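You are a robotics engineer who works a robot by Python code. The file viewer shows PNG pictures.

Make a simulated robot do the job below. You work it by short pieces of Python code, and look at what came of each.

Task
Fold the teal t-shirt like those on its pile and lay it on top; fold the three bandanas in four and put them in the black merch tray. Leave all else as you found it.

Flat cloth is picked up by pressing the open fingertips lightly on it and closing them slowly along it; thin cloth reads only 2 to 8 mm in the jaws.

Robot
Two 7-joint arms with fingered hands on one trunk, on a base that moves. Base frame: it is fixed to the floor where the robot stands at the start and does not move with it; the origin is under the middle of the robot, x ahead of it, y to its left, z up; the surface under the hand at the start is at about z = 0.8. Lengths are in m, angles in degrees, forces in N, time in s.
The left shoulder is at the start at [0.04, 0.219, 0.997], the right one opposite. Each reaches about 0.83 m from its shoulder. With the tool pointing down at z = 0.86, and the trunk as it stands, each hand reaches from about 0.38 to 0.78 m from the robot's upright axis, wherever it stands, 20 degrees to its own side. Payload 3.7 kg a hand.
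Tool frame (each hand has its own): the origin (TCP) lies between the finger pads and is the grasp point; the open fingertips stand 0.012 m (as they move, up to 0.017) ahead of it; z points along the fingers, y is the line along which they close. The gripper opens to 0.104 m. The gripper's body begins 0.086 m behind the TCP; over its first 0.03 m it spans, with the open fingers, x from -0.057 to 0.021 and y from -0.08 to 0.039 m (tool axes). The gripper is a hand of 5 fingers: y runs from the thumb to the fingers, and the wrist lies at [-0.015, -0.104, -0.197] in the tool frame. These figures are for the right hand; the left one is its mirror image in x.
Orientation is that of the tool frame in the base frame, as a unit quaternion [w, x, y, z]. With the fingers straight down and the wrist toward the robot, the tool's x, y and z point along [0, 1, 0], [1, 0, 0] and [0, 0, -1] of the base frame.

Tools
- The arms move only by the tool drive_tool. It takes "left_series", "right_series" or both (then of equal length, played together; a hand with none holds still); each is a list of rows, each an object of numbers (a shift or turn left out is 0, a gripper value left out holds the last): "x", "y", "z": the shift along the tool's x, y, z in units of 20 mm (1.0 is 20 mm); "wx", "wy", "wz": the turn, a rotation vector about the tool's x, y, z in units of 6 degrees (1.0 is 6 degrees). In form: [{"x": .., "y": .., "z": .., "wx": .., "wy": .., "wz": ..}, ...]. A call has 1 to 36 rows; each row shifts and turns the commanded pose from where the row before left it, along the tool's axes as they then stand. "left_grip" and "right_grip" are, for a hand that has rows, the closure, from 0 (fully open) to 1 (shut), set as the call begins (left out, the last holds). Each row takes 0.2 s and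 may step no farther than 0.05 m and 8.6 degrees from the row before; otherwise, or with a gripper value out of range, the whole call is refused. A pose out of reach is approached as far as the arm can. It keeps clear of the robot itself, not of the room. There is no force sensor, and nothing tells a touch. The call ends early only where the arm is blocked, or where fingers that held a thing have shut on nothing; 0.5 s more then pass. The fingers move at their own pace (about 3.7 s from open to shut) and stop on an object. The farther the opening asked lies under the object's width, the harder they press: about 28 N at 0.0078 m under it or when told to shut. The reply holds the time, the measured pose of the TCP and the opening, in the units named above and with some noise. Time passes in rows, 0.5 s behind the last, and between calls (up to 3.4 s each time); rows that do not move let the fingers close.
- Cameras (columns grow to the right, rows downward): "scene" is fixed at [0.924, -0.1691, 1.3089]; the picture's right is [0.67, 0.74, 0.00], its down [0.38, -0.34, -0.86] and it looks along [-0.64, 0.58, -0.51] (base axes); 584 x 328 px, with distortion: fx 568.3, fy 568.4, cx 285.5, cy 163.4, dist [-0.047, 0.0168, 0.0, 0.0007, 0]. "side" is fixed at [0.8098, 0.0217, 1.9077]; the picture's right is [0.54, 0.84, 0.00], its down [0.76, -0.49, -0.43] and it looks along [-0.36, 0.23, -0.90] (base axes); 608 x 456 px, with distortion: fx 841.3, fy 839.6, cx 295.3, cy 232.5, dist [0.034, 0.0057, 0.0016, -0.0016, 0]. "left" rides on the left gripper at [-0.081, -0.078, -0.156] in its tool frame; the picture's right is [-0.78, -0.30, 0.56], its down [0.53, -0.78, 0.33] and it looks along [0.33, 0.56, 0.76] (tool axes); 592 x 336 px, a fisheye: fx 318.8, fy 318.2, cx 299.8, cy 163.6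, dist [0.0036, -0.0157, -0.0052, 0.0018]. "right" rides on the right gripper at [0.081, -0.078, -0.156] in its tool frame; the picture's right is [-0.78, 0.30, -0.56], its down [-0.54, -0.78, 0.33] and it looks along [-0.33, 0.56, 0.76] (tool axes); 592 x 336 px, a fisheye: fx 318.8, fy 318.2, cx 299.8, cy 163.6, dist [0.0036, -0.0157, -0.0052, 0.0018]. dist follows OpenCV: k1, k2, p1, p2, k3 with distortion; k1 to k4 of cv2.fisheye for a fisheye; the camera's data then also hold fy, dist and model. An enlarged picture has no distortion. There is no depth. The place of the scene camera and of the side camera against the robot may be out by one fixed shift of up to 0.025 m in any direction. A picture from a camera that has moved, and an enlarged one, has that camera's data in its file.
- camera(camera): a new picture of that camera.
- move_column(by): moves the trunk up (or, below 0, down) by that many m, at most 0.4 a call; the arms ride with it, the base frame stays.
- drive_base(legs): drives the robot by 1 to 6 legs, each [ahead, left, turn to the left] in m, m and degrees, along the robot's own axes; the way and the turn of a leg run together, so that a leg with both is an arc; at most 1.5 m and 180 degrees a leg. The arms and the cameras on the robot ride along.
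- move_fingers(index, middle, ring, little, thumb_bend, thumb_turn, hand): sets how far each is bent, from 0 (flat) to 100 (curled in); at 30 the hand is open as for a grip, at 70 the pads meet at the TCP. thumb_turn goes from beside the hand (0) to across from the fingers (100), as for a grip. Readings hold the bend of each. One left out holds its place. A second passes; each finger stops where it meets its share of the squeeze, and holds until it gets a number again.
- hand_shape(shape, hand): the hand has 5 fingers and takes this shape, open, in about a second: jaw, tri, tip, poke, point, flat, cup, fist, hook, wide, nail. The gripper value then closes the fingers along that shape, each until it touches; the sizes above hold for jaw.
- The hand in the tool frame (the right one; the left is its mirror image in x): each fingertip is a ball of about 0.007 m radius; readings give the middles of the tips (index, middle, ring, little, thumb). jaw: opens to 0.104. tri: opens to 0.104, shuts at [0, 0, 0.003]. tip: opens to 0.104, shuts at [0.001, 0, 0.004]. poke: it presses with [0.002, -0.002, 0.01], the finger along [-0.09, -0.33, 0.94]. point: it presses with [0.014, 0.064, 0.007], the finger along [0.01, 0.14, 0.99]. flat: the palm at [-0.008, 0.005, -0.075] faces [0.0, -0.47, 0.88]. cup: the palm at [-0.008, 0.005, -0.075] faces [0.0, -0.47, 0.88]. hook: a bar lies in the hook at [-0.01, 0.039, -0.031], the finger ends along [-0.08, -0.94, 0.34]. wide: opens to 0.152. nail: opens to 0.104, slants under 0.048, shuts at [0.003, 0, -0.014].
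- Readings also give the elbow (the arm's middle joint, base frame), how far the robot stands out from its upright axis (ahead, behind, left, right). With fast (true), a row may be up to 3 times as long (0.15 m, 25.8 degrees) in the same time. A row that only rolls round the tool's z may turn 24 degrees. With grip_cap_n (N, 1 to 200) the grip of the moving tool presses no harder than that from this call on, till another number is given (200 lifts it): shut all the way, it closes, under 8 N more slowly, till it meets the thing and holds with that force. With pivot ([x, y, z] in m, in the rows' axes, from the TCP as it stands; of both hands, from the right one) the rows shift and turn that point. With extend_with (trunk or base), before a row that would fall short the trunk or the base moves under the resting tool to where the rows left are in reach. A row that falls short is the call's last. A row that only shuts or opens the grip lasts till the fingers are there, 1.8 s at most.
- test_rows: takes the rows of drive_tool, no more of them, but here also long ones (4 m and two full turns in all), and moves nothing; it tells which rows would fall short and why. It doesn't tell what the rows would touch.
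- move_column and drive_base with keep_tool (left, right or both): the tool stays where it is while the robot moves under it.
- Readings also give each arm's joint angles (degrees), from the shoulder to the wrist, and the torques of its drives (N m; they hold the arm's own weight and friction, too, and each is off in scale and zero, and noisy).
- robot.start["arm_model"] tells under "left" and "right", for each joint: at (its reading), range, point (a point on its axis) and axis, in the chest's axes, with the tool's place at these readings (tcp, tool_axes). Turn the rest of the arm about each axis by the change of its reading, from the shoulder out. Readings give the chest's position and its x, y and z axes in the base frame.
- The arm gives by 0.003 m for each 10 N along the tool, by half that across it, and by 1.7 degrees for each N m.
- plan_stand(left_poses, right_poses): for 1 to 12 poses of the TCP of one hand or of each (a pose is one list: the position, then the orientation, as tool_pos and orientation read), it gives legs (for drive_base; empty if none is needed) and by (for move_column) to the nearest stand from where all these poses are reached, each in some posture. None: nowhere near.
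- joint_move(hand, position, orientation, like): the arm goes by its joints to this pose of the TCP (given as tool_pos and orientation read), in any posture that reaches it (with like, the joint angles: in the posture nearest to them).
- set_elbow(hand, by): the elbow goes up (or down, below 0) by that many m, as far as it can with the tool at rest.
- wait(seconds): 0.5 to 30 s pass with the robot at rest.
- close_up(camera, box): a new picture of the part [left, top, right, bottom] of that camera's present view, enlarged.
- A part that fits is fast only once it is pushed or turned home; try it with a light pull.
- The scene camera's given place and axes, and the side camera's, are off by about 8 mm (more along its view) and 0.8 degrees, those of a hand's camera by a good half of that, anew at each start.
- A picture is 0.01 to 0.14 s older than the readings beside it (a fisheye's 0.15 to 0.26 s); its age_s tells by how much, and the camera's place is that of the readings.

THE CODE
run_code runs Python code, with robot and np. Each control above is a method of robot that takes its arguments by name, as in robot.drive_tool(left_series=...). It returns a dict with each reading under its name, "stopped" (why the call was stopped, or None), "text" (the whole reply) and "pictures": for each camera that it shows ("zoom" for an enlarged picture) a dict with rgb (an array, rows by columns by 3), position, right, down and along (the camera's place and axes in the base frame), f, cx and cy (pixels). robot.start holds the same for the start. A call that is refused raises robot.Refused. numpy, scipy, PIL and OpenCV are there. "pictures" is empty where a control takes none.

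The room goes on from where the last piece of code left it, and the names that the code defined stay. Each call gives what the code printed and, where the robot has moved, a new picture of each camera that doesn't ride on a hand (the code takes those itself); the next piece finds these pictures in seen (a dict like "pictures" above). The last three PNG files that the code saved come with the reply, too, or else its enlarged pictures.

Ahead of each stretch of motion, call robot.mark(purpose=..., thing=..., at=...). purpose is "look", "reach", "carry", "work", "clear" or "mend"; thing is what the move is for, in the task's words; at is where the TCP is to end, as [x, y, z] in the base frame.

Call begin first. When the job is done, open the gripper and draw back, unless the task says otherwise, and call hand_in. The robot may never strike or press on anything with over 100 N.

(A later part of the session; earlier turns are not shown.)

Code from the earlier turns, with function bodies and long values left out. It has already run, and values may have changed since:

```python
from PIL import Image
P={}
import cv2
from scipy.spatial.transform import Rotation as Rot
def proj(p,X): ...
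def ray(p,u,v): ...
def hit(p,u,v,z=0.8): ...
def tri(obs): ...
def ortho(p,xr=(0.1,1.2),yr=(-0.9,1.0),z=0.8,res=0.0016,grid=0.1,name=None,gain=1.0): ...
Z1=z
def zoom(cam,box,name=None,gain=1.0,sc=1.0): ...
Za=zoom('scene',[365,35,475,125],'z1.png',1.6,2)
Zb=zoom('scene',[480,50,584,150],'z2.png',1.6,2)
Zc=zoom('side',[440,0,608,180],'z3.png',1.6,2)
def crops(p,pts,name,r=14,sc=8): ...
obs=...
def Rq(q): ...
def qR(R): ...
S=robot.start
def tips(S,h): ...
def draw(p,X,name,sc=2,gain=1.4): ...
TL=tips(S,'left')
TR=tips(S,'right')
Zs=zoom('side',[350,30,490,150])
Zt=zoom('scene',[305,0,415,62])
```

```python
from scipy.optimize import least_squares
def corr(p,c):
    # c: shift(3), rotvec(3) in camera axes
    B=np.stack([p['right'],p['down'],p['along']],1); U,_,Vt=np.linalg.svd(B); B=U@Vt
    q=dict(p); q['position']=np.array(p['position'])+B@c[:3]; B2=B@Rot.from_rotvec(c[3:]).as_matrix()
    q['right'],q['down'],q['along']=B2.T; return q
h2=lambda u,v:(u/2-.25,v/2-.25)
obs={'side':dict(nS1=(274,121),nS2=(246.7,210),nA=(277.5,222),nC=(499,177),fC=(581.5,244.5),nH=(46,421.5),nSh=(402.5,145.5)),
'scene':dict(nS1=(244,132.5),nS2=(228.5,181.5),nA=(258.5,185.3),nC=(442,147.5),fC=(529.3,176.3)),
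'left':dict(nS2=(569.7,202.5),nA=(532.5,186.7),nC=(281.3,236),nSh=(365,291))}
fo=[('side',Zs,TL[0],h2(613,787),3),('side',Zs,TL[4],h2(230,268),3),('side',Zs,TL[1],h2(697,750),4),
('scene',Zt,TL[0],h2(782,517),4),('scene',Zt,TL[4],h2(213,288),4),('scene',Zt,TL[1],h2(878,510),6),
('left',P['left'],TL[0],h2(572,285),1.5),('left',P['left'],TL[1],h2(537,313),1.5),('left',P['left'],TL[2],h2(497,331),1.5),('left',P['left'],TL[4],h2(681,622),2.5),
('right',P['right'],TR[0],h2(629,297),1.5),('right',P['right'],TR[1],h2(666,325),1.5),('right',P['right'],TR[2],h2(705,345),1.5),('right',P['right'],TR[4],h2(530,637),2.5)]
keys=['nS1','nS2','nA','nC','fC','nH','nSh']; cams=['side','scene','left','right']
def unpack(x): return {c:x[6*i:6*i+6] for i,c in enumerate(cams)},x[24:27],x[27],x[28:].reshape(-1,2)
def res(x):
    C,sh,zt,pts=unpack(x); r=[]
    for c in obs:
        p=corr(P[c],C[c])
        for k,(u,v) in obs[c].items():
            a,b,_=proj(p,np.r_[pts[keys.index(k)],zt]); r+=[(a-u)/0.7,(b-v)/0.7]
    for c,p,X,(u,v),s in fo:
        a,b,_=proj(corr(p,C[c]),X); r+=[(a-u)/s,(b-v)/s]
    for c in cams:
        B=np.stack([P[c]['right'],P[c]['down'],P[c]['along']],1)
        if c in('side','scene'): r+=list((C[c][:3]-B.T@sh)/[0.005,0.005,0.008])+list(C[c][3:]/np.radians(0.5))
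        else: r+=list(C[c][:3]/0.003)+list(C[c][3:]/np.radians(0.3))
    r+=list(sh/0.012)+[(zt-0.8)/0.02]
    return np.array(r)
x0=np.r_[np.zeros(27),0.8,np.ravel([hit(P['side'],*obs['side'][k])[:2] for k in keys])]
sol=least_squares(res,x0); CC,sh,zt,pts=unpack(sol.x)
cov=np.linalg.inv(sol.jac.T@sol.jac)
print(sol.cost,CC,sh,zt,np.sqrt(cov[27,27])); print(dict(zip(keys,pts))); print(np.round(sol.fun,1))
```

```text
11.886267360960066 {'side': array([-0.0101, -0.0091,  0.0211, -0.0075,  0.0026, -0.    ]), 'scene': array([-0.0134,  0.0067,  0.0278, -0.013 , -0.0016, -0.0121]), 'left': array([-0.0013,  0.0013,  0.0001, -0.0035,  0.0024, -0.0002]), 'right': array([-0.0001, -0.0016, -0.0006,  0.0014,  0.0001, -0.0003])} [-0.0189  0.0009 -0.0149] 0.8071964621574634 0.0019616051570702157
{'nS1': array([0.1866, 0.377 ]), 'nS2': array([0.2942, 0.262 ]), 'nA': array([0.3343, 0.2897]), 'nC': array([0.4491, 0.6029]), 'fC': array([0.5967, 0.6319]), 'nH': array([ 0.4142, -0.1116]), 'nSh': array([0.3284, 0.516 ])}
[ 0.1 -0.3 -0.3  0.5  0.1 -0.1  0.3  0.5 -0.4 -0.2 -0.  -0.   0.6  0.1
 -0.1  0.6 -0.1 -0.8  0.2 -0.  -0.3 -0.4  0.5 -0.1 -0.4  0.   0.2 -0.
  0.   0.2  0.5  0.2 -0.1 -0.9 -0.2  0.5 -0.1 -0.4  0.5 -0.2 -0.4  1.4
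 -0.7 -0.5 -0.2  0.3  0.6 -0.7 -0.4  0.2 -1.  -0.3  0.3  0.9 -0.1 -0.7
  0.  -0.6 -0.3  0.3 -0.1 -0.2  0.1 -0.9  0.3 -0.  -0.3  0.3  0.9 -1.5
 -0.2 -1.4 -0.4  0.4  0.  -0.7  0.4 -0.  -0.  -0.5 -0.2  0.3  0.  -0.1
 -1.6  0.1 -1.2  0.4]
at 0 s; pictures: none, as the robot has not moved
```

```python
AM=robot.start['arm_model']
def fixR(M):
    U,_,Vt=np.linalg.svd(M); return U@Vt
def rodr(a,t):
    K=np.array([[0,-a[2],a[1]],[a[2],0,-a[0]],[-a[1],a[0],0]]); return np.eye(3)+np.sin(t)*K+(1-np.cos(t))*K@K
ARM={}
for h in ['left','right']:
    m=AM[h]; ax=np.array(m['axis']); ax/=np.linalg.norm(ax,axis=1)[:,None]
    ARM[h]=dict(at=np.array(m['at']),rng=np.array(m['range']),pt=np.array(m['point']),ax=ax,tcp=np.array(m['tcp']),R=fixR(np.array(m['tool_axes']).T))
def fk(h,q,full=False):
    A=ARM[h]; R=np.eye(3); t=np.zeros(3); pts=[];axs=[]
    for i in range(7):
        pts.append(R@A['pt'][i]+t); axs.append(R@A['ax'][i])
        Ri=rodr(A['ax'][i],np.radians(q[i]-A['at'][i]))
        t=t+R@(A['pt'][i]-Ri@A['pt'][i]); R=R@Ri
    p=R@A['tcp']+t; Rt=R@A['R']
    if full:
        pts=np.array(pts);axs=np.array(axs)
        J=np.vstack([np.cross(axs,p-pts).T,axs.T]); return p,Rt,J,pts
    return p,Rt
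def ik(h,p,R,q0,it=60,margin=3,qref=None):
    A=ARM[h]; q=np.array(q0,float); lo=A['rng'][:,0]+margin; hi=A['rng'][:,1]-margin; mid=(lo+hi)/2; half=(hi-lo)/2
    for k in range(it):
        pp,RR,J,_=fk(h,q,True); e=np.r_[p-pp,0.25*Rot.from_matrix(R@RR.T).as_rotvec()]; J=J.copy(); J[3:]*=0.25
        if np.linalg.norm(e)<2e-4 and k>8: break
        Jp=J.T@np.linalg.inv(J@J.T+1e-4*np.eye(6)); dq=Jp@e
        if k<it*0.6:
            g=-((q-mid)/half)**5*0.15; dq+=(np.eye(7)-Jp@J)@g
        s=np.abs(dq).max(); dq*=min(1,0.3/max(s,1e-9)); q=np.clip(q+np.degrees(dq),lo,hi)
    pp,RR=fk(h,q); return q,np.linalg.norm(p-pp),np.degrees(np.linalg.norm(Rot.from_matrix(R@RR.T).as_rotvec()))
for h in ARM:
    p,R=fk(h,S[h+'_joint angles']); print(p+S['chest position'],S[h+'_tool_pos']); print(fk(h,np.zeros(7),True)[3], fk(h,np.zeros(7)))
def cp(c,p): return corr(p,CC[c])
ZT=0.806
ps=cp('side',P['side']); pc=cp('scene',P['scene']); pl=cp('left',P['left']); pr=cp('right',P['right'])
e=[hit(ps,u,v,0.803) for u,v in [(272,119),(140,228),(370,40)]]; print('edge',e)
print('far hem',hit(pr,*h2(634,78),ZT),'hem',hit(pr,*h2(556,545),ZT),'far sleeve',hit(pl,255,27,ZT),hit(pl,315.5,11,ZT))
# pile
za=cp('scene',Za);zb=cp('scene',Zb);zc=cp('side',Zc)
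print(tri([(za,)+h2(281,219),(zc,)+h2(491,29)]),tri([(za,)+h2(261,291),(zc,)+h2(462,87)]),tri([(za,)+h2(293,272),(zc,)+h2(457,182)]))
```

```text
[0.3527 0.4564 1.0136] [0.3535, 0.4585, 1.0111]
[[ 0.0391  0.1487  0.0009]
 [ 0.0391  0.2173  0.001 ]
 [ 0.0392  0.2175 -0.0941]
 [ 0.0594  0.2179 -0.3162]
 [ 0.0396  0.2181 -0.4099]
 [ 0.0398  0.2185 -0.609 ]
 [ 0.0398  0.2186 -0.664 ]] (array([ 0.0047,  0.2039, -0.8294]), array([[ 0.0002,  0.7992, -0.6011],
       [ 1.    ,  0.001 ,  0.0017],
       [ 0.0019, -0.6011, -0.7992]]))
[ 0.5443 -0.0294  0.9318] [0.5452, -0.0281, 0.9302]
[[ 0.0391 -0.1525  0.0003]
 [ 0.0391 -0.221   0.0002]
 [ 0.0392 -0.2208 -0.095 ]
 [ 0.0593 -0.2204 -0.317 ]
 [ 0.0394 -0.2203 -0.4107]
 [ 0.0396 -0.2198 -0.6098]
 [ 0.0397 -0.2197 -0.6648]] (array([ 0.0045, -0.2044, -0.8303]), array([[ 0.    ,  0.7992, -0.6011],
       [ 1.    ,  0.0011,  0.0015],
       [ 0.0018, -0.6011, -0.7992]]))
edge [array([0.1798, 0.3774, 0.803 ]), array([0.234 , 0.1201, 0.803 ]), array([0.1383, 0.5894, 0.803 ])]
far hem [ 0.8895 -0.0181  0.806 ] hem [ 0.5471 -0.088   0.806 ] far sleeve [0.9319 0.5176 0.806 ] [0.8242 0.3856 0.806 ]
(array([0.1923, 0.7308, 0.8479]), [0.0008, 0.0008]) (array([0.1947, 0.7219, 0.8287]), [0.0008, 0.0008]) (array([0.2403, 0.6776, 0.8605]), [0.0007, 0.0007])
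at 0 s; pictures: none, as the robot has not moved
```

```python
TH=np.radians(11.0)
RT=Rot.from_euler('z',TH).as_matrix()   # table frame -> base frame
def W(u,v,z=None): return RT@np.array([u,v,ZT if z is None else z])
def T(p): return np.asarray(p)@RT
def orthoT(ps,ur=(0.15,1.15),vr=(-0.3,1.0),z=None,res=0.0012,grid=0.05,name=None,gam=1.3,marks=()):
    z=ZT if z is None else z
    us=np.arange(ur[1],ur[0],-res); vs=np.arange(vr[1],vr[0],-res)
    V,U=np.meshgrid(vs,us); Wp=np.stack([U,V,np.full_like(U,z)],-1)@RT.T
    if isinstance(ps,dict): ps=[ps]
    im=np.zeros(U.shape+(3,),'u1')
    for p in ps[::-1]:
        u,v,ok=proj(p,Wp); H,Wd=p['rgb'].shape[:2]; ok=ok&(u>=0)&(v>=0)&(u<=Wd-1)&(v<=H-1)
        t=cv2.remap(p['rgb'],np.where(ok,u,0).astype('f4'),np.where(ok,v,0).astype('f4'),cv2.INTER_CUBIC); im[ok]=t[ok]
    im=np.clip(255*(im/255.)**(1/gam),0,255).astype('u1')
    if grid:
        ov=im.copy()
        for x in np.arange(np.ceil(ur[0]/grid)*grid,ur[1],grid):
            r=int(round((ur[1]-x)/res)); cv2.line(ov,(0,r),(im.shape[1],r),(255,255,0),1)
        for y in np.arange(np.ceil(vr[0]/grid)*grid,vr[1],grid):
            c=int(round((vr[1]-y)/res)); cv2.line(ov,(c,0),(c,im.shape[0]),(255,255,0),1)
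        im=cv2.addWeighted(im,0.82,ov,0.18,0)
        for x in np.arange(np.ceil(ur[0]/grid)*grid,ur[1],grid): cv2.putText(im,'%.2f'%x,(2,int(round((ur[1]-x)/res))+4),0,0.4,(255,80,80),1)
        for y in np.arange(np.ceil(vr[0]/grid)*grid,vr[1],grid): cv2.putText(im,'%.2f'%y,(int(round((vr[1]-y)/res))-14,12),0,0.38,(255,80,80),1)
    for m in marks: cv2.drawMarker(im,(int(round((vr[1]-m[1])/res)),int(round((ur[1]-m[0])/res))),(255,0,255),cv2.MARKER_CROSS,10,1)
    if name: Image.fromarray(im).save(name)
    return im
z1=cp('scene',Z1)
a=orthoT(z1,(0.25,0.8),(0.5,1.05),z=0.865,res=0.001); b=orthoT([zc,ps],(0.25,0.8),(0.5,1.05),z=0.865,res=0.001)
c=orthoT(z1,(0.25,0.8),(0.5,1.05),z=0.805,res=0.001); d=orthoT(pl,(0.25,0.8),(0.5,1.05),z=0.865,res=0.001)
Image.fromarray(np.vstack([np.hstack([a,b]),np.hstack([c,d])])).save('o1.png')
orthoT([ps,pr,pl],vr=(-0.6,0.9),name='o2.png')
for k,p in zip(keys,pts): print(k,T(np.r_[p,0])[:2])
for p in e+[hit(pr,*h2(634,78),ZT),hit(pl,255,27,ZT),hit(pl,315.5,11,ZT)]: print(T(p))
```

```text
nS1 [0.2551 0.3344]
nS2 [0.3388 0.201 ]
nA [0.3834 0.2206]
nC [0.5559 0.5062]
fC [0.7063 0.5065]
nH [ 0.3853 -0.1886]
nSh [0.4208 0.4439]
[0.2486 0.3362 0.803 ]
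[0.2526 0.0733 0.803 ]
[0.2482 0.5522 0.803 ]
[ 0.8697 -0.1875  0.806 ]
[1.0136 0.3303 0.806 ]
[0.8826 0.2212 0.806 ]
at 0 s; pictures: o1.png, o2.png
```

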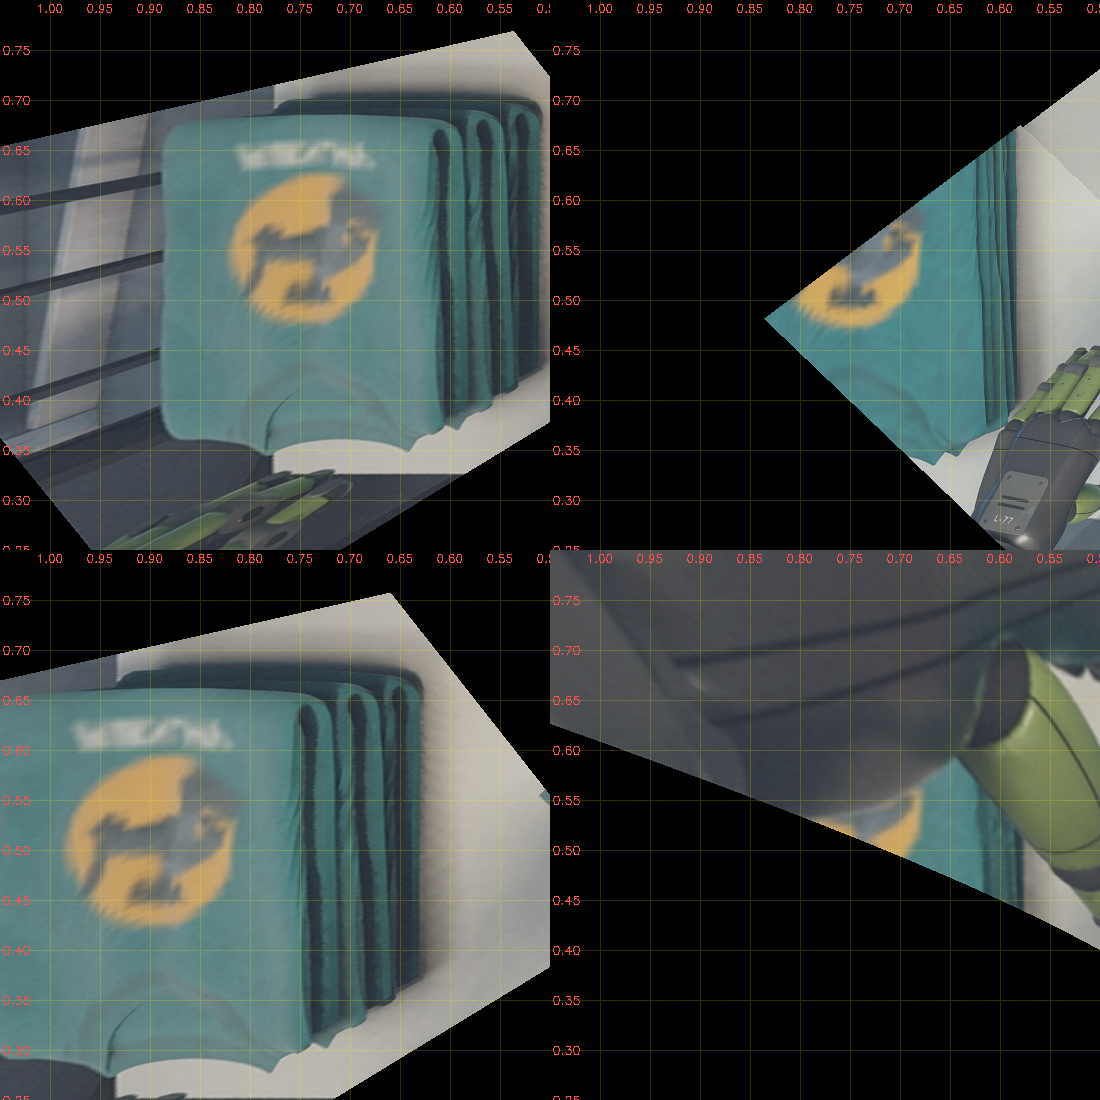

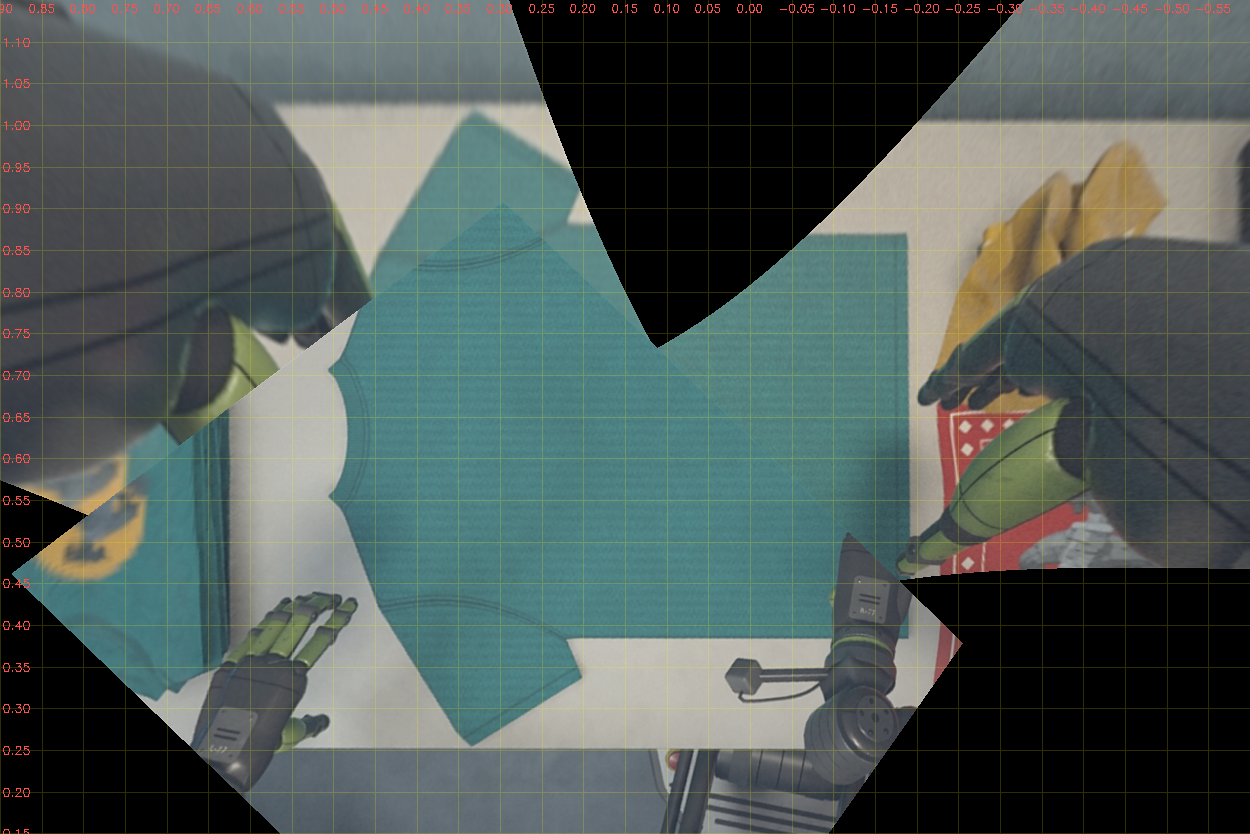

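```python
R0=np.array([[0,1,0],[1,0,0],[0,0,-1]],float).T
def Rz(d): return Rot.from_euler('z',d,degrees=True).as_matrix()
def Rx(d): return Rot.from_euler('x',d,degrees=True).as_matrix()
def Ry(d): return Rot.from_euler('y',d,degrees=True).as_matrix()
def ori(yaw=0,pitch=0,roll=0):
    # table-frame yaw; pitch>0: fingers point away (wrist lower, behind); roll about tool y
    return RT@Rz(yaw)@R0@Rx(-pitch)@Ry(roll)
print(ori(-11,20)[:,2])
q0=np.array(S['left_joint angles'])
seeds=[q0,np.array([93.8,18.6,70.4,91,121,-97,115]),np.array([30,50,20,100,100,-80,30]),np.array([40,30,0,90,0,60,90]),np.array([50,70,60,70,60,-60,30])]
for dz in [0,0.1,0.2]:
    print('trunk',dz)
    for y in [0.05,0.22,0.35]:
        s=''
        for x in np.arange(0.2,0.82,0.05):
            best=None
            for sd in seeds[:3]:
                q,ep,er=ik('left',np.array([x,y,0.82-0.997-dz]),R0,sd,it=40)
                if ep<0.002 and er<1:
                    m=np.min(np.minimum(q-ARM['left']['rng'][:,0],ARM['left']['rng'][:,1]-q)); best=max(best or 0,m)
            s+=' %.2f:%s'%(x,'--' if best is None else '%2d'%best)
        print(y,s)
```

```text
[ 0.342  -0.     -0.9397]
trunk 0
0.05  0.20:-- 0.25:-- 0.30:-- 0.35: 6 0.40: 8 0.45: 7 0.50:12 0.55:17 0.60:24 0.65:31 0.70:25 0.75:-- 0.80:--
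0.22  0.20:-- 0.25:-- 0.30:-- 0.35:-- 0.40: 6 0.45:16 0.50:20 0.55:24 0.60:28 0.65:33 0.70:39 0.75:19 0.80:--
0.35  0.20:-- 0.25:-- 0.30:-- 0.35: 5 0.40:14 0.45:24 0.50:30 0.55:31 0.60:33 0.65:37 0.70:43 0.75:-- 0.80:--
trunk 0.1
0.05  0.20:-- 0.25:-- 0.30:-- 0.35: 3 0.40: 6 0.45:12 0.50:18 0.55:24 0.60:31 0.65:31 0.70:24 0.75:-- 0.80:--
0.22  0.20:-- 0.25:-- 0.30:-- 0.35:-- 0.40: 8 0.45:18 0.50:29 0.55:32 0.60:36 0.65:42 0.70:43 0.75: 5 0.80:--
0.35  0.20:-- 0.25:-- 0.30:-- 0.35: 7 0.40:16 0.45:26 0.50:36 0.55:40 0.60:43 0.65:47 0.70:41 0.75:-- 0.80:--
trunk 0.2
0.05  0.20: 3 0.25: 6 0.30:11 0.35:18 0.40:21 0.45:25 0.50:30 0.55:35 0.60:32 0.65:27 0.70:17 0.75:-- 0.80:--
0.22  0.20:-- 0.25:-- 0.30:-- 0.35: 9 0.40:18 0.45:27 0.50:38 0.55:43 0.60:47 0.65:44 0.70:37 0.75:-- 0.80:--
0.35  0.20:-- 0.25: 5 0.30:11 0.35:17 0.40:25 0.45:34 0.50:44 0.55:51 0.60:54 0.65:53 0.70:24 0.75:-- 0.80:--
at 0 s; pictures: none, as the robot has not moved
```

```python
Zf=zoom('scene',[0,0,330,200],'z1.png',2.0,2)
Zg=zoom('side',[0,0,280,340],'z2.png',1.8,2)
a=orthoT([ps],(-0.9,0.6),(-0.5,2.0),z=0,res=0.003,grid=0.2,gam=1.8); b=orthoT([pc],(-1.5,0.6),(-0.2,2.3),z=0,res=0.003,grid=0.2,gam=2)
Image.fromarray(np.vstack([a[:,:830],b[:,:830]])).save('o1.png')
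```

```text
at 0 s; pictures: z1.png, z2.png, o1.png
```

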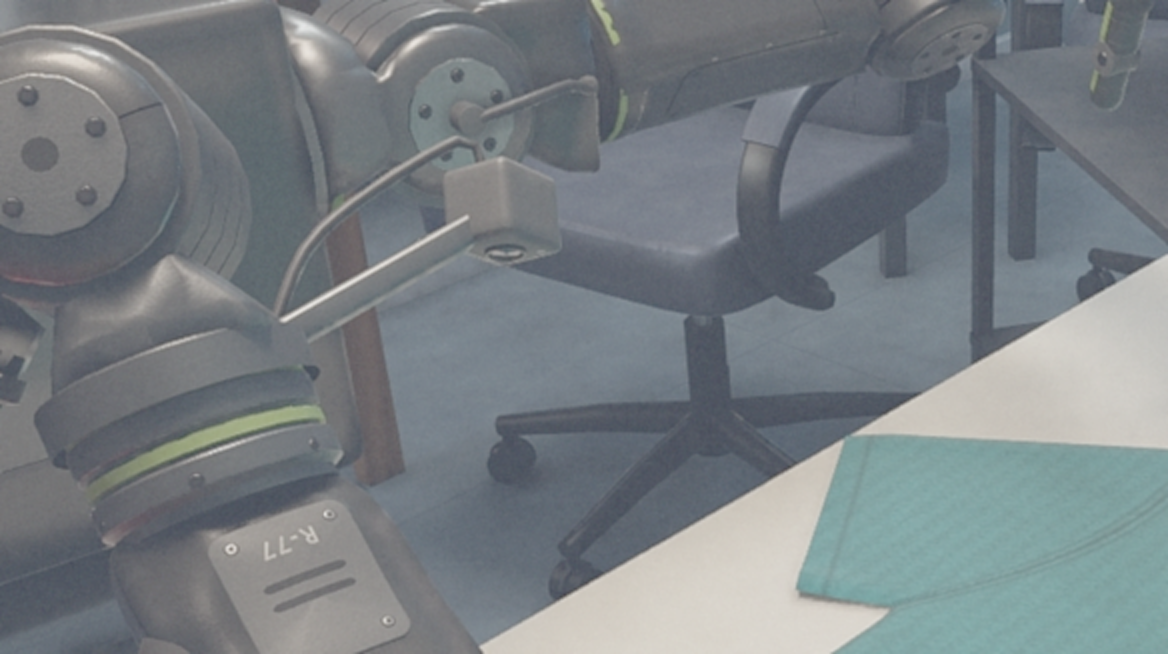

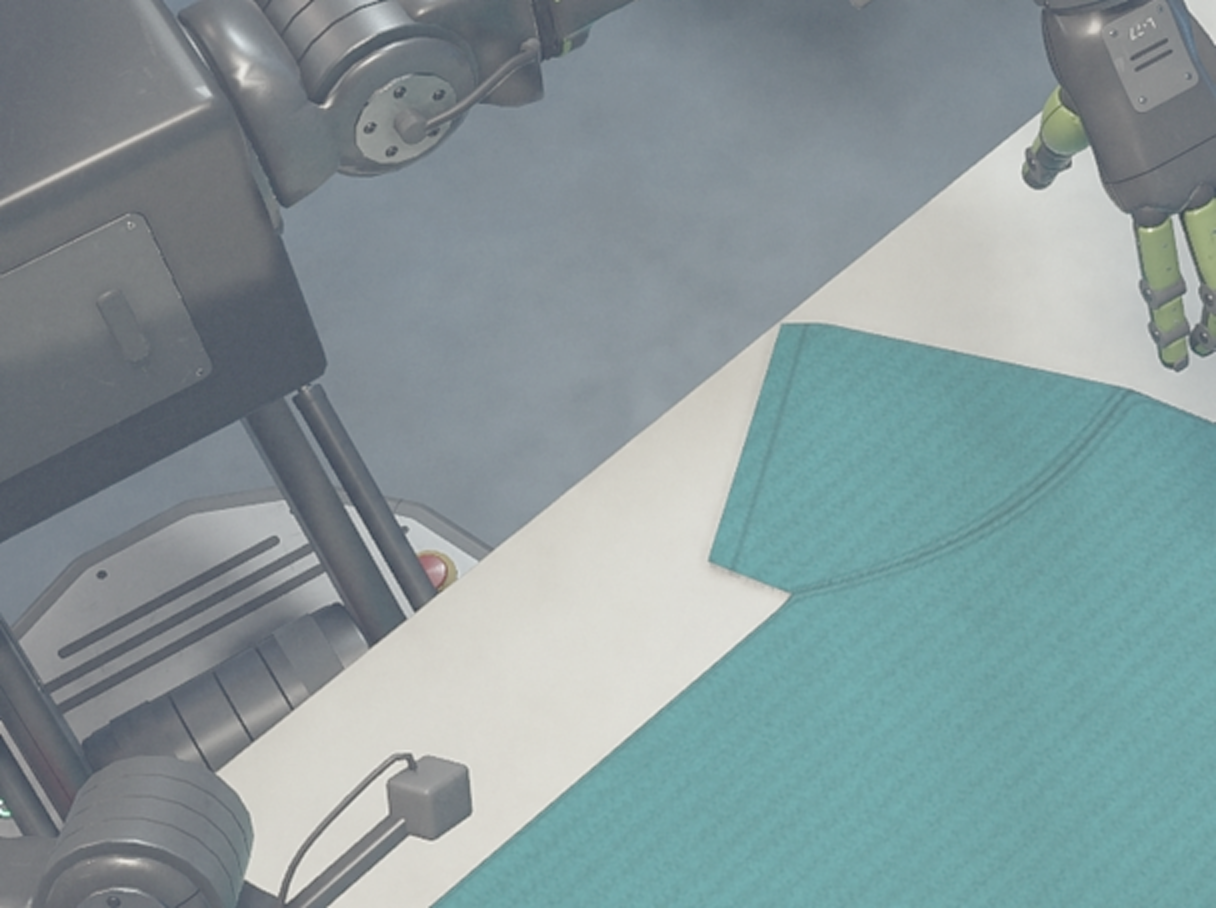

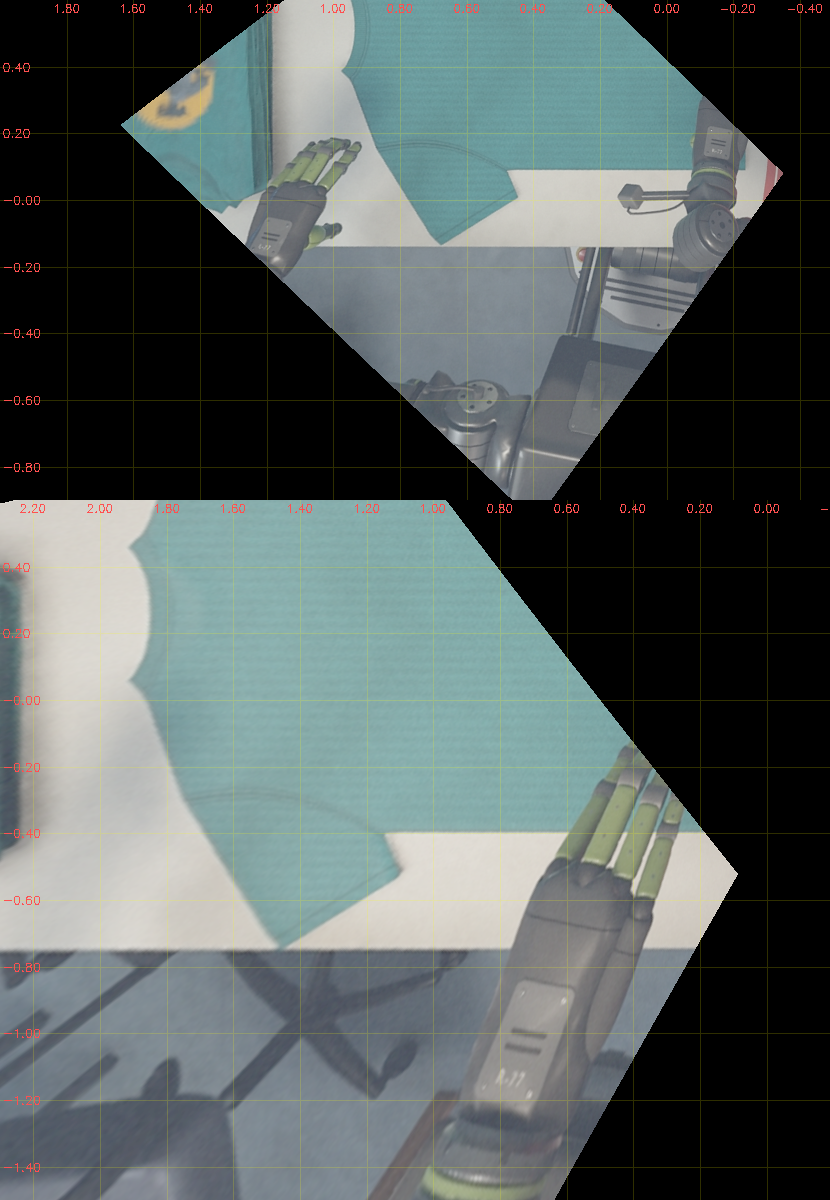

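```python
from scipy.spatial.transform import Slerp
from scipy.interpolate import PchipInterpolator, CubicSpline
ST={'r':robot.start}
CMD={}
def meas(h,r=None):
    r=r or ST['r']; return np.array(r[h+'_tool_pos']),Rq(r[h+'_orientation'])
def sync(hs=('left','right')):
    for h in hs: CMD[h]=meas(h)
def ypr(R):
    M=R0.T@np.eye(3); A=RT.T@R@R0.T
    e=Rot.from_matrix(A).as_euler('ZYX',degrees=True); return np.round([e[0],-e[1],e[2]],1)
def show(r=None,full=False):
    r=r or ST['r']; b=r['robot x, y, heading']
    print('t',r['time'],'stop',r['stopped'],'base uv',T([b[0],b[1],0])[:2],'hd',round(b[2]-11,1),'chest z',r['chest position'][2])
    for h in ['left','right']:
        p,R=meas(h,r); print(' ',h,T(p),ypr(R),'w',r[h+'_width'],'tipz',np.round(tips(r,h)[:,2]-0.007,4),'err',(np.round(T(p-CMD[h][0])*1000,1) if h in CMD else ''))
        if full: print('    q',r[h+'_joint angles'],'tau',r[h+'_joint torques'],'bend',r[h+'_bend'],'elb',T(r[h+'_elbow']))
def base_leg(u,v,hd):
    b=ST['r']['robot x, y, heading']; d=W(u,v,0)-np.array([b[0],b[1],0]); dth=np.radians(hd+11-b[2]); l=Rz(-b[2])@d
    if abs(dth)>1e-4:
        V=np.array([[np.sin(dth),-(1-np.cos(dth))],[1-np.cos(dth),np.sin(dth)]])/dth; l=np.linalg.solve(V,l[:2])
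    return [float(l[0]),float(l[1]),float(np.degrees(dth))]
def base_to(u,v,hd,**k):
    r=robot.drive_base(legs=[base_leg(u,v,hd)],**k); ST['r']=r; sync(); show(); return r
def column(by,**k):
    r=robot.move_column(by=by,**k); ST['r']=r; sync(); show(); return r
def cam(c,name=None,sc=2,gain=1.3,marks=()):
    p=cp(c,robot.camera(camera=c)['pictures'][c])
    if name: draw(p,marks,name,sc,gain)
    return p
def zm(c,box,name=None,sc=2,gain=1.4,marks=()):
    p=cp(c,robot.close_up(camera=c,box=[int(b) for b in box])['pictures']['zoom'])
    if name: draw(p,marks,name,sc,gain)
    return p
robot.mark(purpose='reach',thing='teal t-shirt',at=list(W(0.30,0.315,0.82)))
r=column(0.15); print(r['text'])
r=base_to(-0.05,0.075,0); print(r['text'])
L1=cam('left','l.png');R1=cam('right','r.png')
orthoT([R1,L1],ur=(0.1,1.15),vr=(-1.2,0.9),res=0.0016,grid=0.1,name='o1.png');
```

```text
t 2.3 stop None base uv [-0.0009  0.0005] hd -10.9 chest z 1.1442
  left [0.4353 0.3825 1.1601] [-11.2   0.   -0.2] w 0.1035 tipz [1.1506 1.1487 1.1529 1.1721 1.1508] err [0. 0. 0.]
  right [ 0.53   -0.1317  1.0796] [-11.   -0.4   0.1] w 0.1037 tipz [1.0689 1.0683 1.0724 1.091  1.0706] err [0. 0. 0.]
time: 2.3
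left_tool_pos: [0.3543, 0.4585, 1.1601]
left_orientation: [0.001, 0.708, 0.706, -0.001]
left_width: 0.1035
left_shape: jaw
left_bend: [30.0, 30.0, 30.0, 30.0, 30.0, 97.0]
left_fingertips: [[-0.0054, 0.0579, 0.0025], [0.0111, 0.0591, 0.0044], [0.0286, 0.0597, 0.0001], [0.0431, 0.057, -0.0191], [0.0, -0.0588, 0.0023]]
left_joint angles: [3.4, 88.0, 43.8, 108.0, 91.7, -100.0, 16.8]
left_joint torques: [5.54, 12.15, 5.16, -1.71, -0.24, 0.7, -0.04]
left_elbow: [0.054, 0.5371, 1.1481]
right_tool_pos: [0.5454, -0.0282, 1.0796]
right_orientation: [-0.003, 0.707, 0.707, -0.002]
right_width: 0.1037
right_shape: jaw
right_bend: [30.0, 30.0, 30.0, 30.0, 30.0, 97.0]
right_fingertips: [[0.0056, 0.058, 0.0033], [-0.0113, 0.0596, 0.0039], [-0.0274, 0.0594, -0.0003], [-0.0428, 0.0571, -0.0189], [-0.0003, -0.0596, 0.0024]]
right_joint angles: [94.3, 18.7, -70.7, 90.9, -120.5, 97.0, -114.9]
right_joint torques: [20.01, -0.23, 6.17, -0.7, -0.54, -0.35, -0.03]
right_elbow: [0.345, -0.3029, 1.1741]
trunk travel left (down, up): [-0.384, 0.087]
robot x, y, heading: [-0.001, 0.0003, 0.1]
stands out: [0.62, 0.36, 0.6, 0.37]
chest position: [0.0017, 0.0023, 1.1442]
chest axes: [[1.0, 0.0, -0.0015], [0.0, 1.0, -0.002], [0.0015, 0.002, 1.0]]
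t 4.1 stop None base uv [-0.0484  0.0722] hd -0.3 chest z 1.1441
  left [0.3058 0.53   1.1612] [-0.4  0.1 -0.2] w 0.1037 tipz [1.1518 1.1498 1.154  1.1732 1.1518] err [0. 0. 0.]
  right [0.4949 0.0426 1.0804] [-0.1 -0.4 -0. ] w 0.1037 tipz [1.0697 1.0691 1.0733 1.0919 1.0714] err [0. 0. 0.]
time: 4.1
left_tool_pos: [0.1991, 0.5786, 1.1612]
left_orientation: [0.002, 0.639, 0.769, -0.001]
left_width: 0.1037
left_shape: jaw
left_bend: [30.0, 30.0, 30.0, 30.0, 30.0, 97.0]
left_fingertips: [[-0.0054, 0.0579, 0.0025], [0.0111, 0.0591, 0.0044], [0.0286, 0.0597, 0.0001], [0.0431, 0.057, -0.0191], [0.0, -0.0588, 0.0023]]
left_joint angles: [3.4, 88.2, 43.8, 108.0, 91.8, -99.8, 17.0]
left_joint torques: [4.64, 11.96, 4.74, -1.25, -0.23, 0.78, -0.02]
left_elbow: [-0.11, 0.5992, 1.1491]
right_tool_pos: [0.4777, 0.1363, 1.0804]
right_orientation: [-0.002, 0.637, 0.771, -0.003]
right_width: 0.1037
right_shape: jaw
right_bend: [30.0, 30.0, 30.0, 30.0, 30.0, 97.0]
right_fingertips: [[0.0056, 0.058, 0.0033], [-0.0113, 0.0596, 0.0039], [-0.0274, 0.0594, -0.0003], [-0.0428, 0.0571, -0.0189], [-0.0003, -0.0596, 0.0024]]
right_joint angles: [94.3, 18.7, -70.7, 90.9, -120.5, 97.0, -115.0]
right_joint torques: [19.49, 0.2, 6.08, -0.99, -0.5, -0.56, -0.1]
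right_elbow: [0.3318, -0.1719, 1.174]
trunk travel left (down, up): [-0.382, 0.09]
robot x, y, heading: [-0.0613, 0.0616, 10.7]
stands out: [0.62, 0.36, 0.6, 0.37]
chest position: [-0.0629, 0.0652, 1.1441]
chest axes: [[0.9825, 0.1861, -0.0008], [-0.1861, 0.9825, -0.0027], [0.0002, 0.0028, 1.0]]
at 4 s; pictures: scene, side, l.png, r.png, o1.png
```

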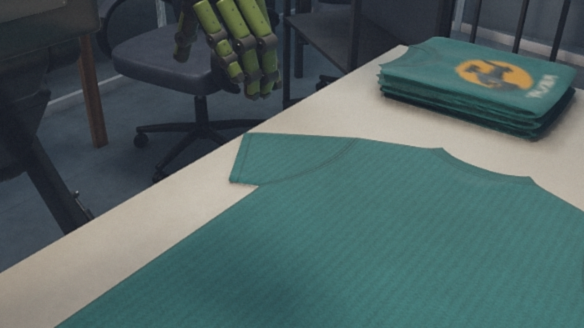

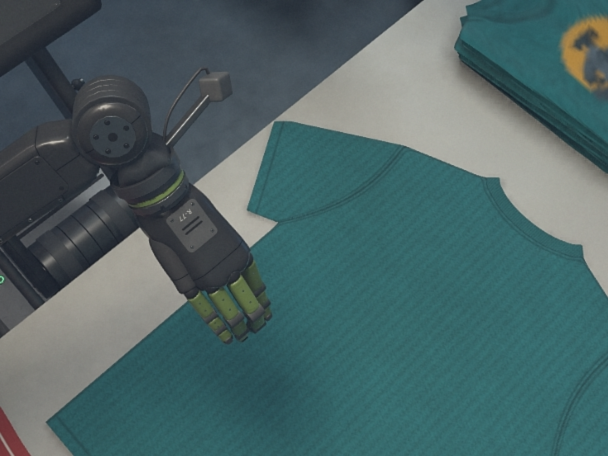

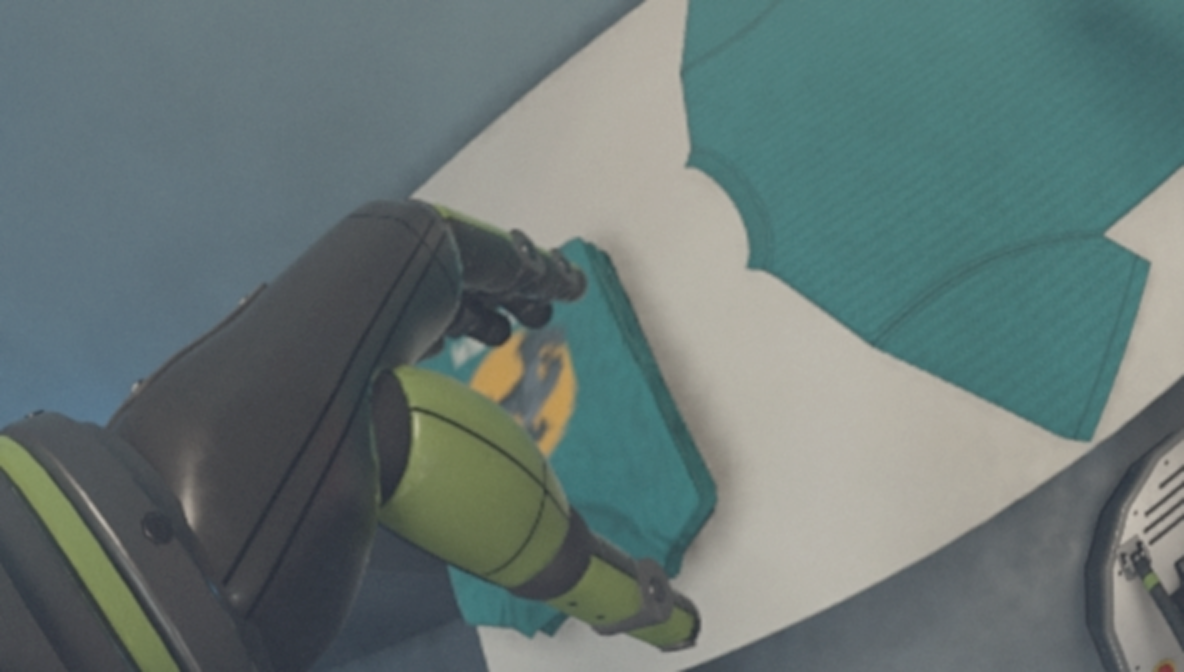

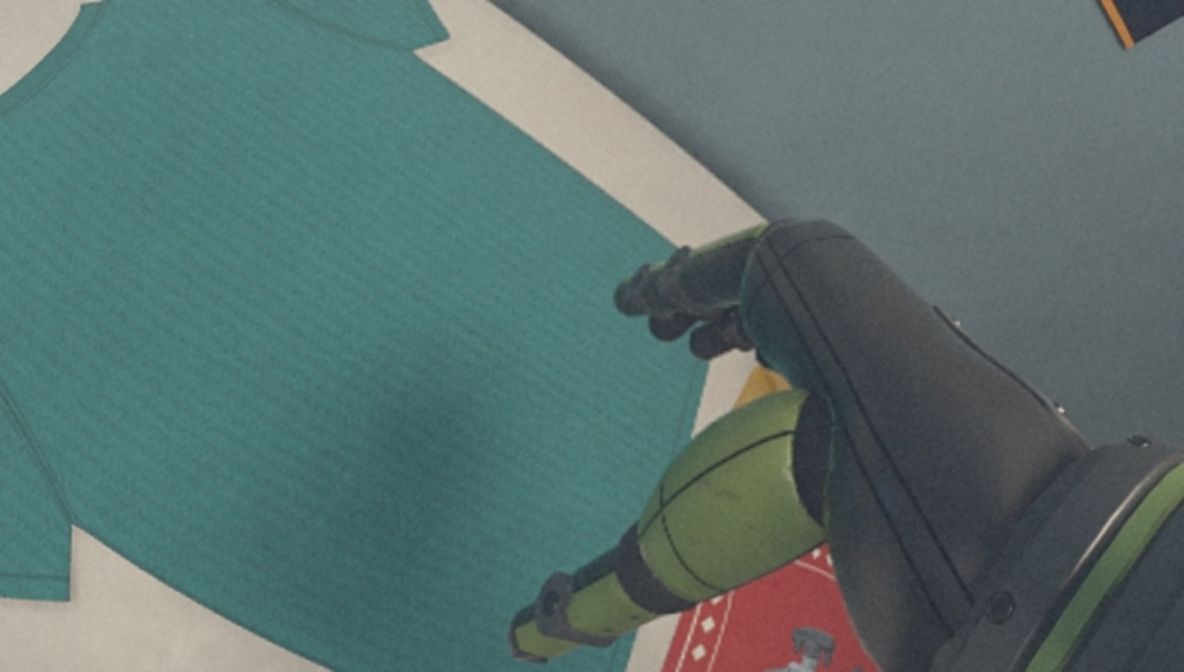

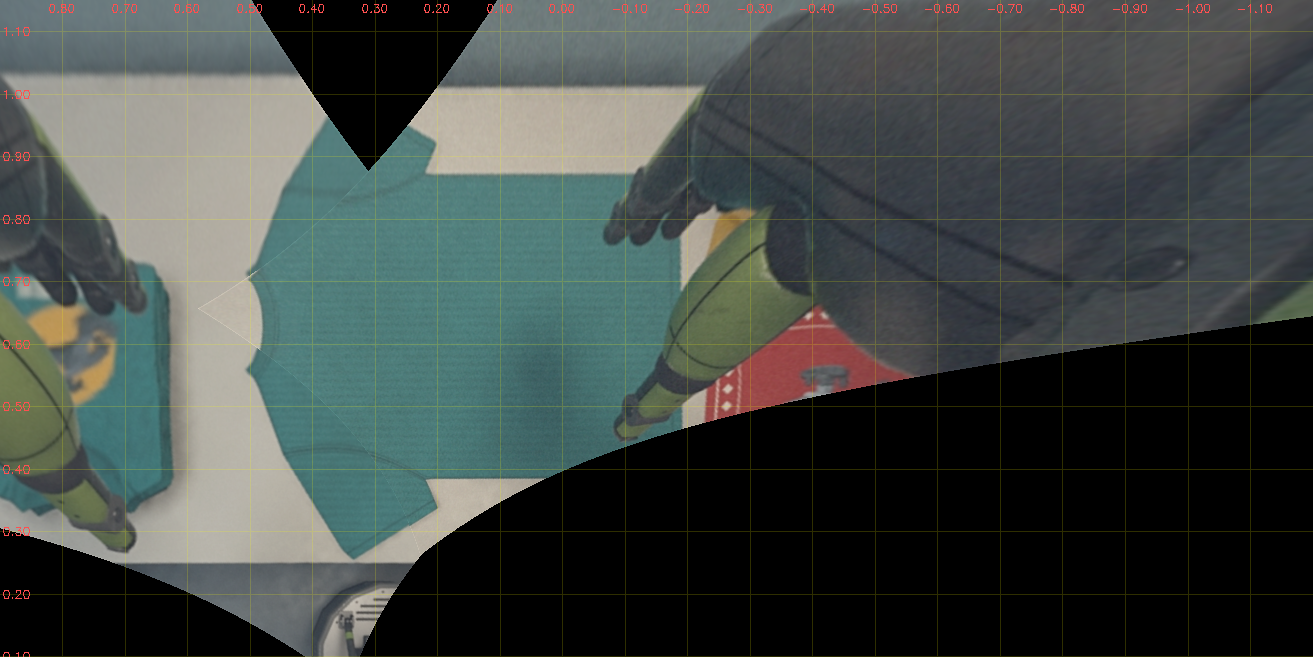

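```python
raw={c:robot.camera(camera=c)['pictures'][c] for c in ['left','right']}
o2={'left':dict(nS1=(544.5,220),nS2=(575,130.5),nA=(552,117),nC=(374,133),fC=(342.5,83),nSh=(437,173)),
    'right':dict(nA=(36,262),nS2=(35,300.5),fA=(206,25.5),fS2=(225,19.5),fC=(40,2))}
for c in o2: crops(raw[c],o2[c].values(),c+'_c.png')
TR2=tips(ST['r'],'right')
Zs2=robot.close_up(camera='side',box=[170,260,290,350])['pictures']['zoom'];Zt2=robot.close_up(camera='scene',box=[160,30,300,110])['pictures']['zoom']
Image.fromarray(np.vstack([draw(cp('side',Zs2),TR2,None,1)[:,:584],draw(cp('scene',Zt2),TR2,None,1)])).save('z1.png')
```

```text
at 4 s; pictures: left_c.png, right_c.png, z1.png
```

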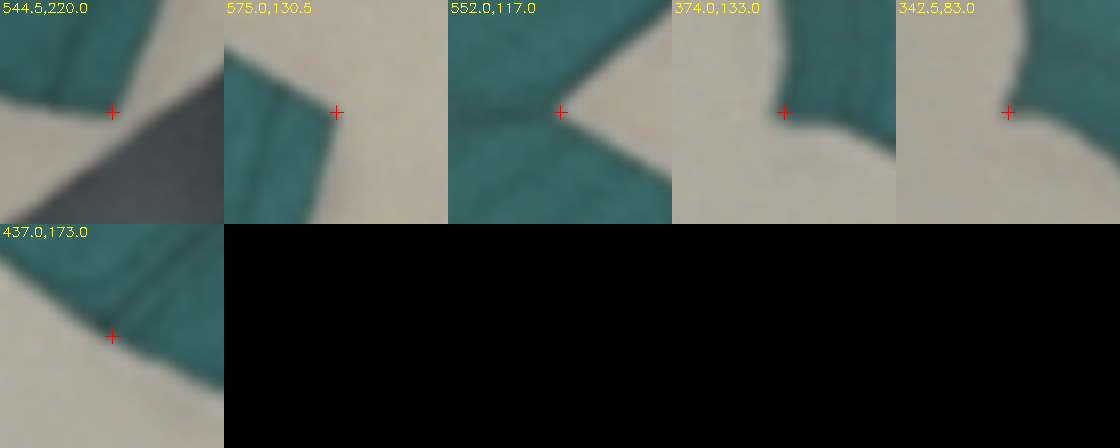

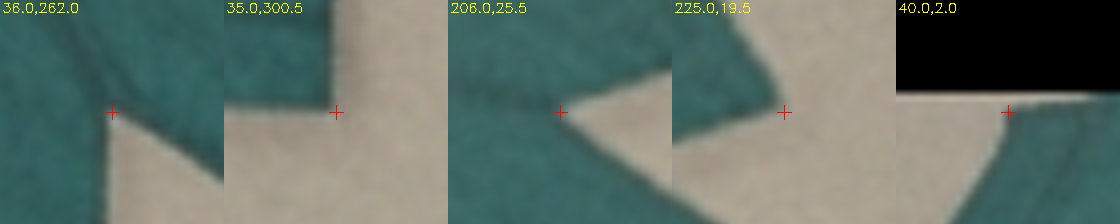

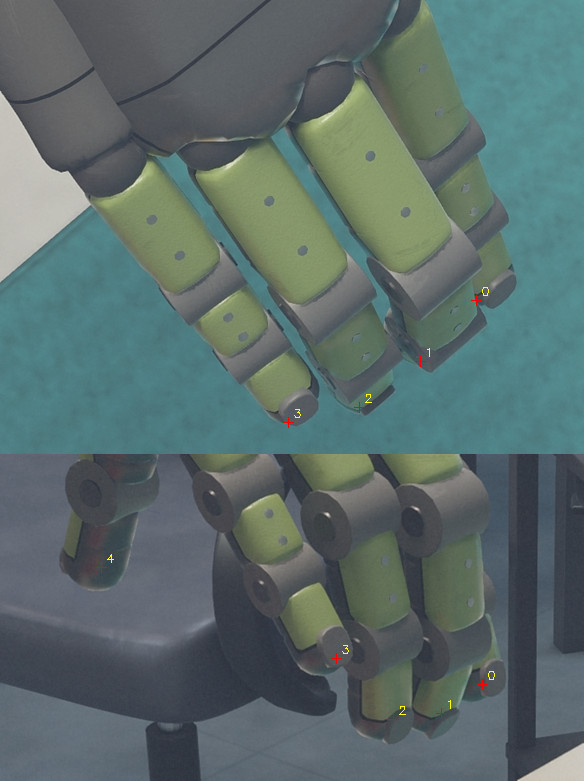

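```python
o2={'left':dict(nS1=(545.2,220.8),nS2=(575.2,131),nA=(551.3,117),nC=(372.7,134.3),fC=(342,83.4),nSh=(437,173)),
    'right':dict(nA=(35.8,261.5),nS2=(34.5,300.4),fA=(205.5,25.8),fC=(40,1.6))}
obs['left']['fA']=(315.7,11)
keys=['nS1','nS2','nA','nC','fC','nH','nSh','fA']
fo2=fo+[('side',Zs2,TR2[3],(291,398),5),('side',Zs2,TR2[0],(490,283),5),('scene',Zt2,TR2[4],(95,561-454),4),('scene',Zt2,TR2[3],(322,646-454),4)]
def res(x):
    C,sh,zt,pts=unpack(x[:-12]); D=x[-12:].reshape(4,3); r=list(D.ravel()/0.002)
    for k,(O,PP) in enumerate([(obs,P),(o2,raw)]):
      for c in O:
        p=corr(PP[c],C[c])
        if c in('left','right'): p['position']=p['position']+D[2*k+(c=='right')]
        for kk,(u,v) in O[c].items():
            a,b,_=proj(p,np.r_[pts[keys.index(kk)],zt]); r+=[(a-u)/0.6,(b-v)/0.6]
    for c,p,X,(u,v),s in fo2:
        if c in('side','scene'): X=X+(D[3] if (p is Zs2 or p is Zt2) else D[0])
        a,b,_=proj(corr(p,C[c]),X); r+=[(a-u)/s,(b-v)/s]
    for c in cams:
        B=np.stack([P[c]['right'],P[c]['down'],P[c]['along']],1)
        if c in('side','scene'): r+=list((C[c][:3]-B.T@sh)/[0.005,0.005,0.008])+list(C[c][3:]/np.radians(0.5))
        else: r+=list(C[c][:3]/0.003)+list(C[c][3:]/np.radians(0.4))
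    r+=list(sh/0.012)+[(zt-0.8)/0.02]
    return np.array(r)
x0=np.r_[sol.x,0.82,0.385,np.zeros(12)]
sol2=least_squares(res,x0); CC,sh,zt,pts=unpack(sol2.x[:-12]); cov=np.linalg.inv(sol2.jac.T@sol2.jac)
print(sol2.cost,CC,zt,np.sqrt(cov[27,27]),sol2.x[-12:]); 
for k,p in zip(keys,pts): print(k,T(np.r_[p,0])[:2])

def path(h,wps,n,ease=True,start=None):
    """smooth path from commanded pose through waypoints [(pos,R),..] in n rows (base frame)"""
    p0,Rr=start or CMD[h]; Ps=np.array([p0]+[w[0] for w in wps]); Rs=[Rr]
    for w in wps: Rs.append(w[1] if w[1] is not None else Rs[-1])
    Rs=Rot.from_matrix(np.array(Rs)); ang=(Rs[:-1].inv()*Rs[1:]).magnitude()
    d=np.linalg.norm(np.diff(Ps,axis=0),axis=1)+0.15*ang+1e-6; s=np.r_[0,np.cumsum(d)]/d.sum()
    t=np.arange(1,n+1)/n
    if ease: t=0.5*t+0.5*(0.5-0.5*np.cos(np.pi*t))
    t=np.clip(t,0,1)
    pos=PchipInterpolator(s,Ps)(t) if len(s)>2 else Ps[0]+t[:,None]*(Ps[1]-Ps[0])
    return list(zip(pos,Slerp(np.clip(s,0,1)*np.r_[np.ones(len(s)-1),1+1e-9],Rs)(t).as_matrix()))
def rows(h,poses,start=None):
    p,R=start or CMD[h]; out=[]
    for q,Q in poses:
        d=R.T@(q-p)/0.02; w=Rot.from_matrix(R.T@Q).as_rotvec(degrees=True)/6
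        out.append(dict(zip(['x','y','z','wx','wy','wz'],[float(a) for a in np.r_[d,w]]))); p,R=q,Q
    return out
def pad(ps,n): return list(ps)+[ps[-1]]*(n-len(ps))
def mkargs(L,Rr):
    n=max(len(L or []),len(Rr or [])); k={}
    if L: k['left_series']=rows('left',pad(L,n))
    if Rr: k['right_series']=rows('right',pad(Rr,n))
    return k
def test(L=None,Rr=None):
    r=robot.test_rows(**mkargs(L,Rr)); print(r['text']); return r
def run(L=None,Rr=None,gl=None,gr=None,full=False,quiet=False,**kw):
    k=mkargs(L,Rr)
    if gl is not None: k['left_grip']=float(gl)
    if gr is not None: k['right_grip']=float(gr)
    r=robot.drive_tool(**k,**kw); ST['r']=r
    if L: CMD['left']=L[-1]
    if Rr: CMD['right']=Rr[-1]
    if not quiet or r['stopped']: show(r,full)
    if r['stopped']: print(r['text'][:600])
    return r
def hold(h,n): return [CMD[h]]*n
Lp=path('left',[(W(0.31,0.36,0.95),ori()),(W(0.303,0.315,0.845),ori())],14)
Rp=path('right',[(W(0.43,-0.12,0.93),ori()),(W(0.419,-0.16,0.845),ori())],14)
test(Lp,Rp);
```

```text
19.38780397298585 {'side': array([-0.0123, -0.0033,  0.017 , -0.0031,  0.0039,  0.    ]), 'scene': array([-0.0077,  0.0077,  0.0237, -0.0132, -0.008 , -0.0121]), 'left': array([-0.0018,  0.0002,  0.0002, -0.0091,  0.0048,  0.0024]), 'right': array([-0.0002, -0.0009, -0.0009,  0.0048,  0.0012,  0.0017])} 0.8051547381936495 0.0021208326868674943 [ 0.0003  0.0001 -0.0004 -0.     -0.      0.      0.0009 -0.0004 -0.0008
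 -0.0008  0.0004  0.0015]
nS1 [0.2532 0.3349]
nS2 [0.3378 0.201 ]
nA [0.3829 0.2208]
nC [0.5556 0.5078]
fC [0.707  0.5077]
nH [ 0.3848 -0.1908]
nSh [0.4201 0.4453]
fA [0.8772 0.2222]
left hand would fall short: row 10 (row 10: joint 4 at its end (1 is at the shoulder); short by 0.011 m and 0.0 degrees; another posture of the arm reaches the last pose; with extend_with the robot looks for a place from which the rows are in reach)
left fingertips at the last pose, as now bent (base frame): [[0.295, 0.371, 0.843], [0.293, 0.388, 0.842], [0.291, 0.405, 0.846], [0.285, 0.419, 0.865], [0.179, 0.354, 0.844]]
right fingertips at the last pose, as now bent (base frame): [[0.497, -0.061, 0.842], [0.501, -0.078, 0.841], [0.504, -0.094, 0.845], [0.505, -0.11, 0.864], [0.383, -0.089, 0.843]]
at 4 s; pictures: scene, side
```

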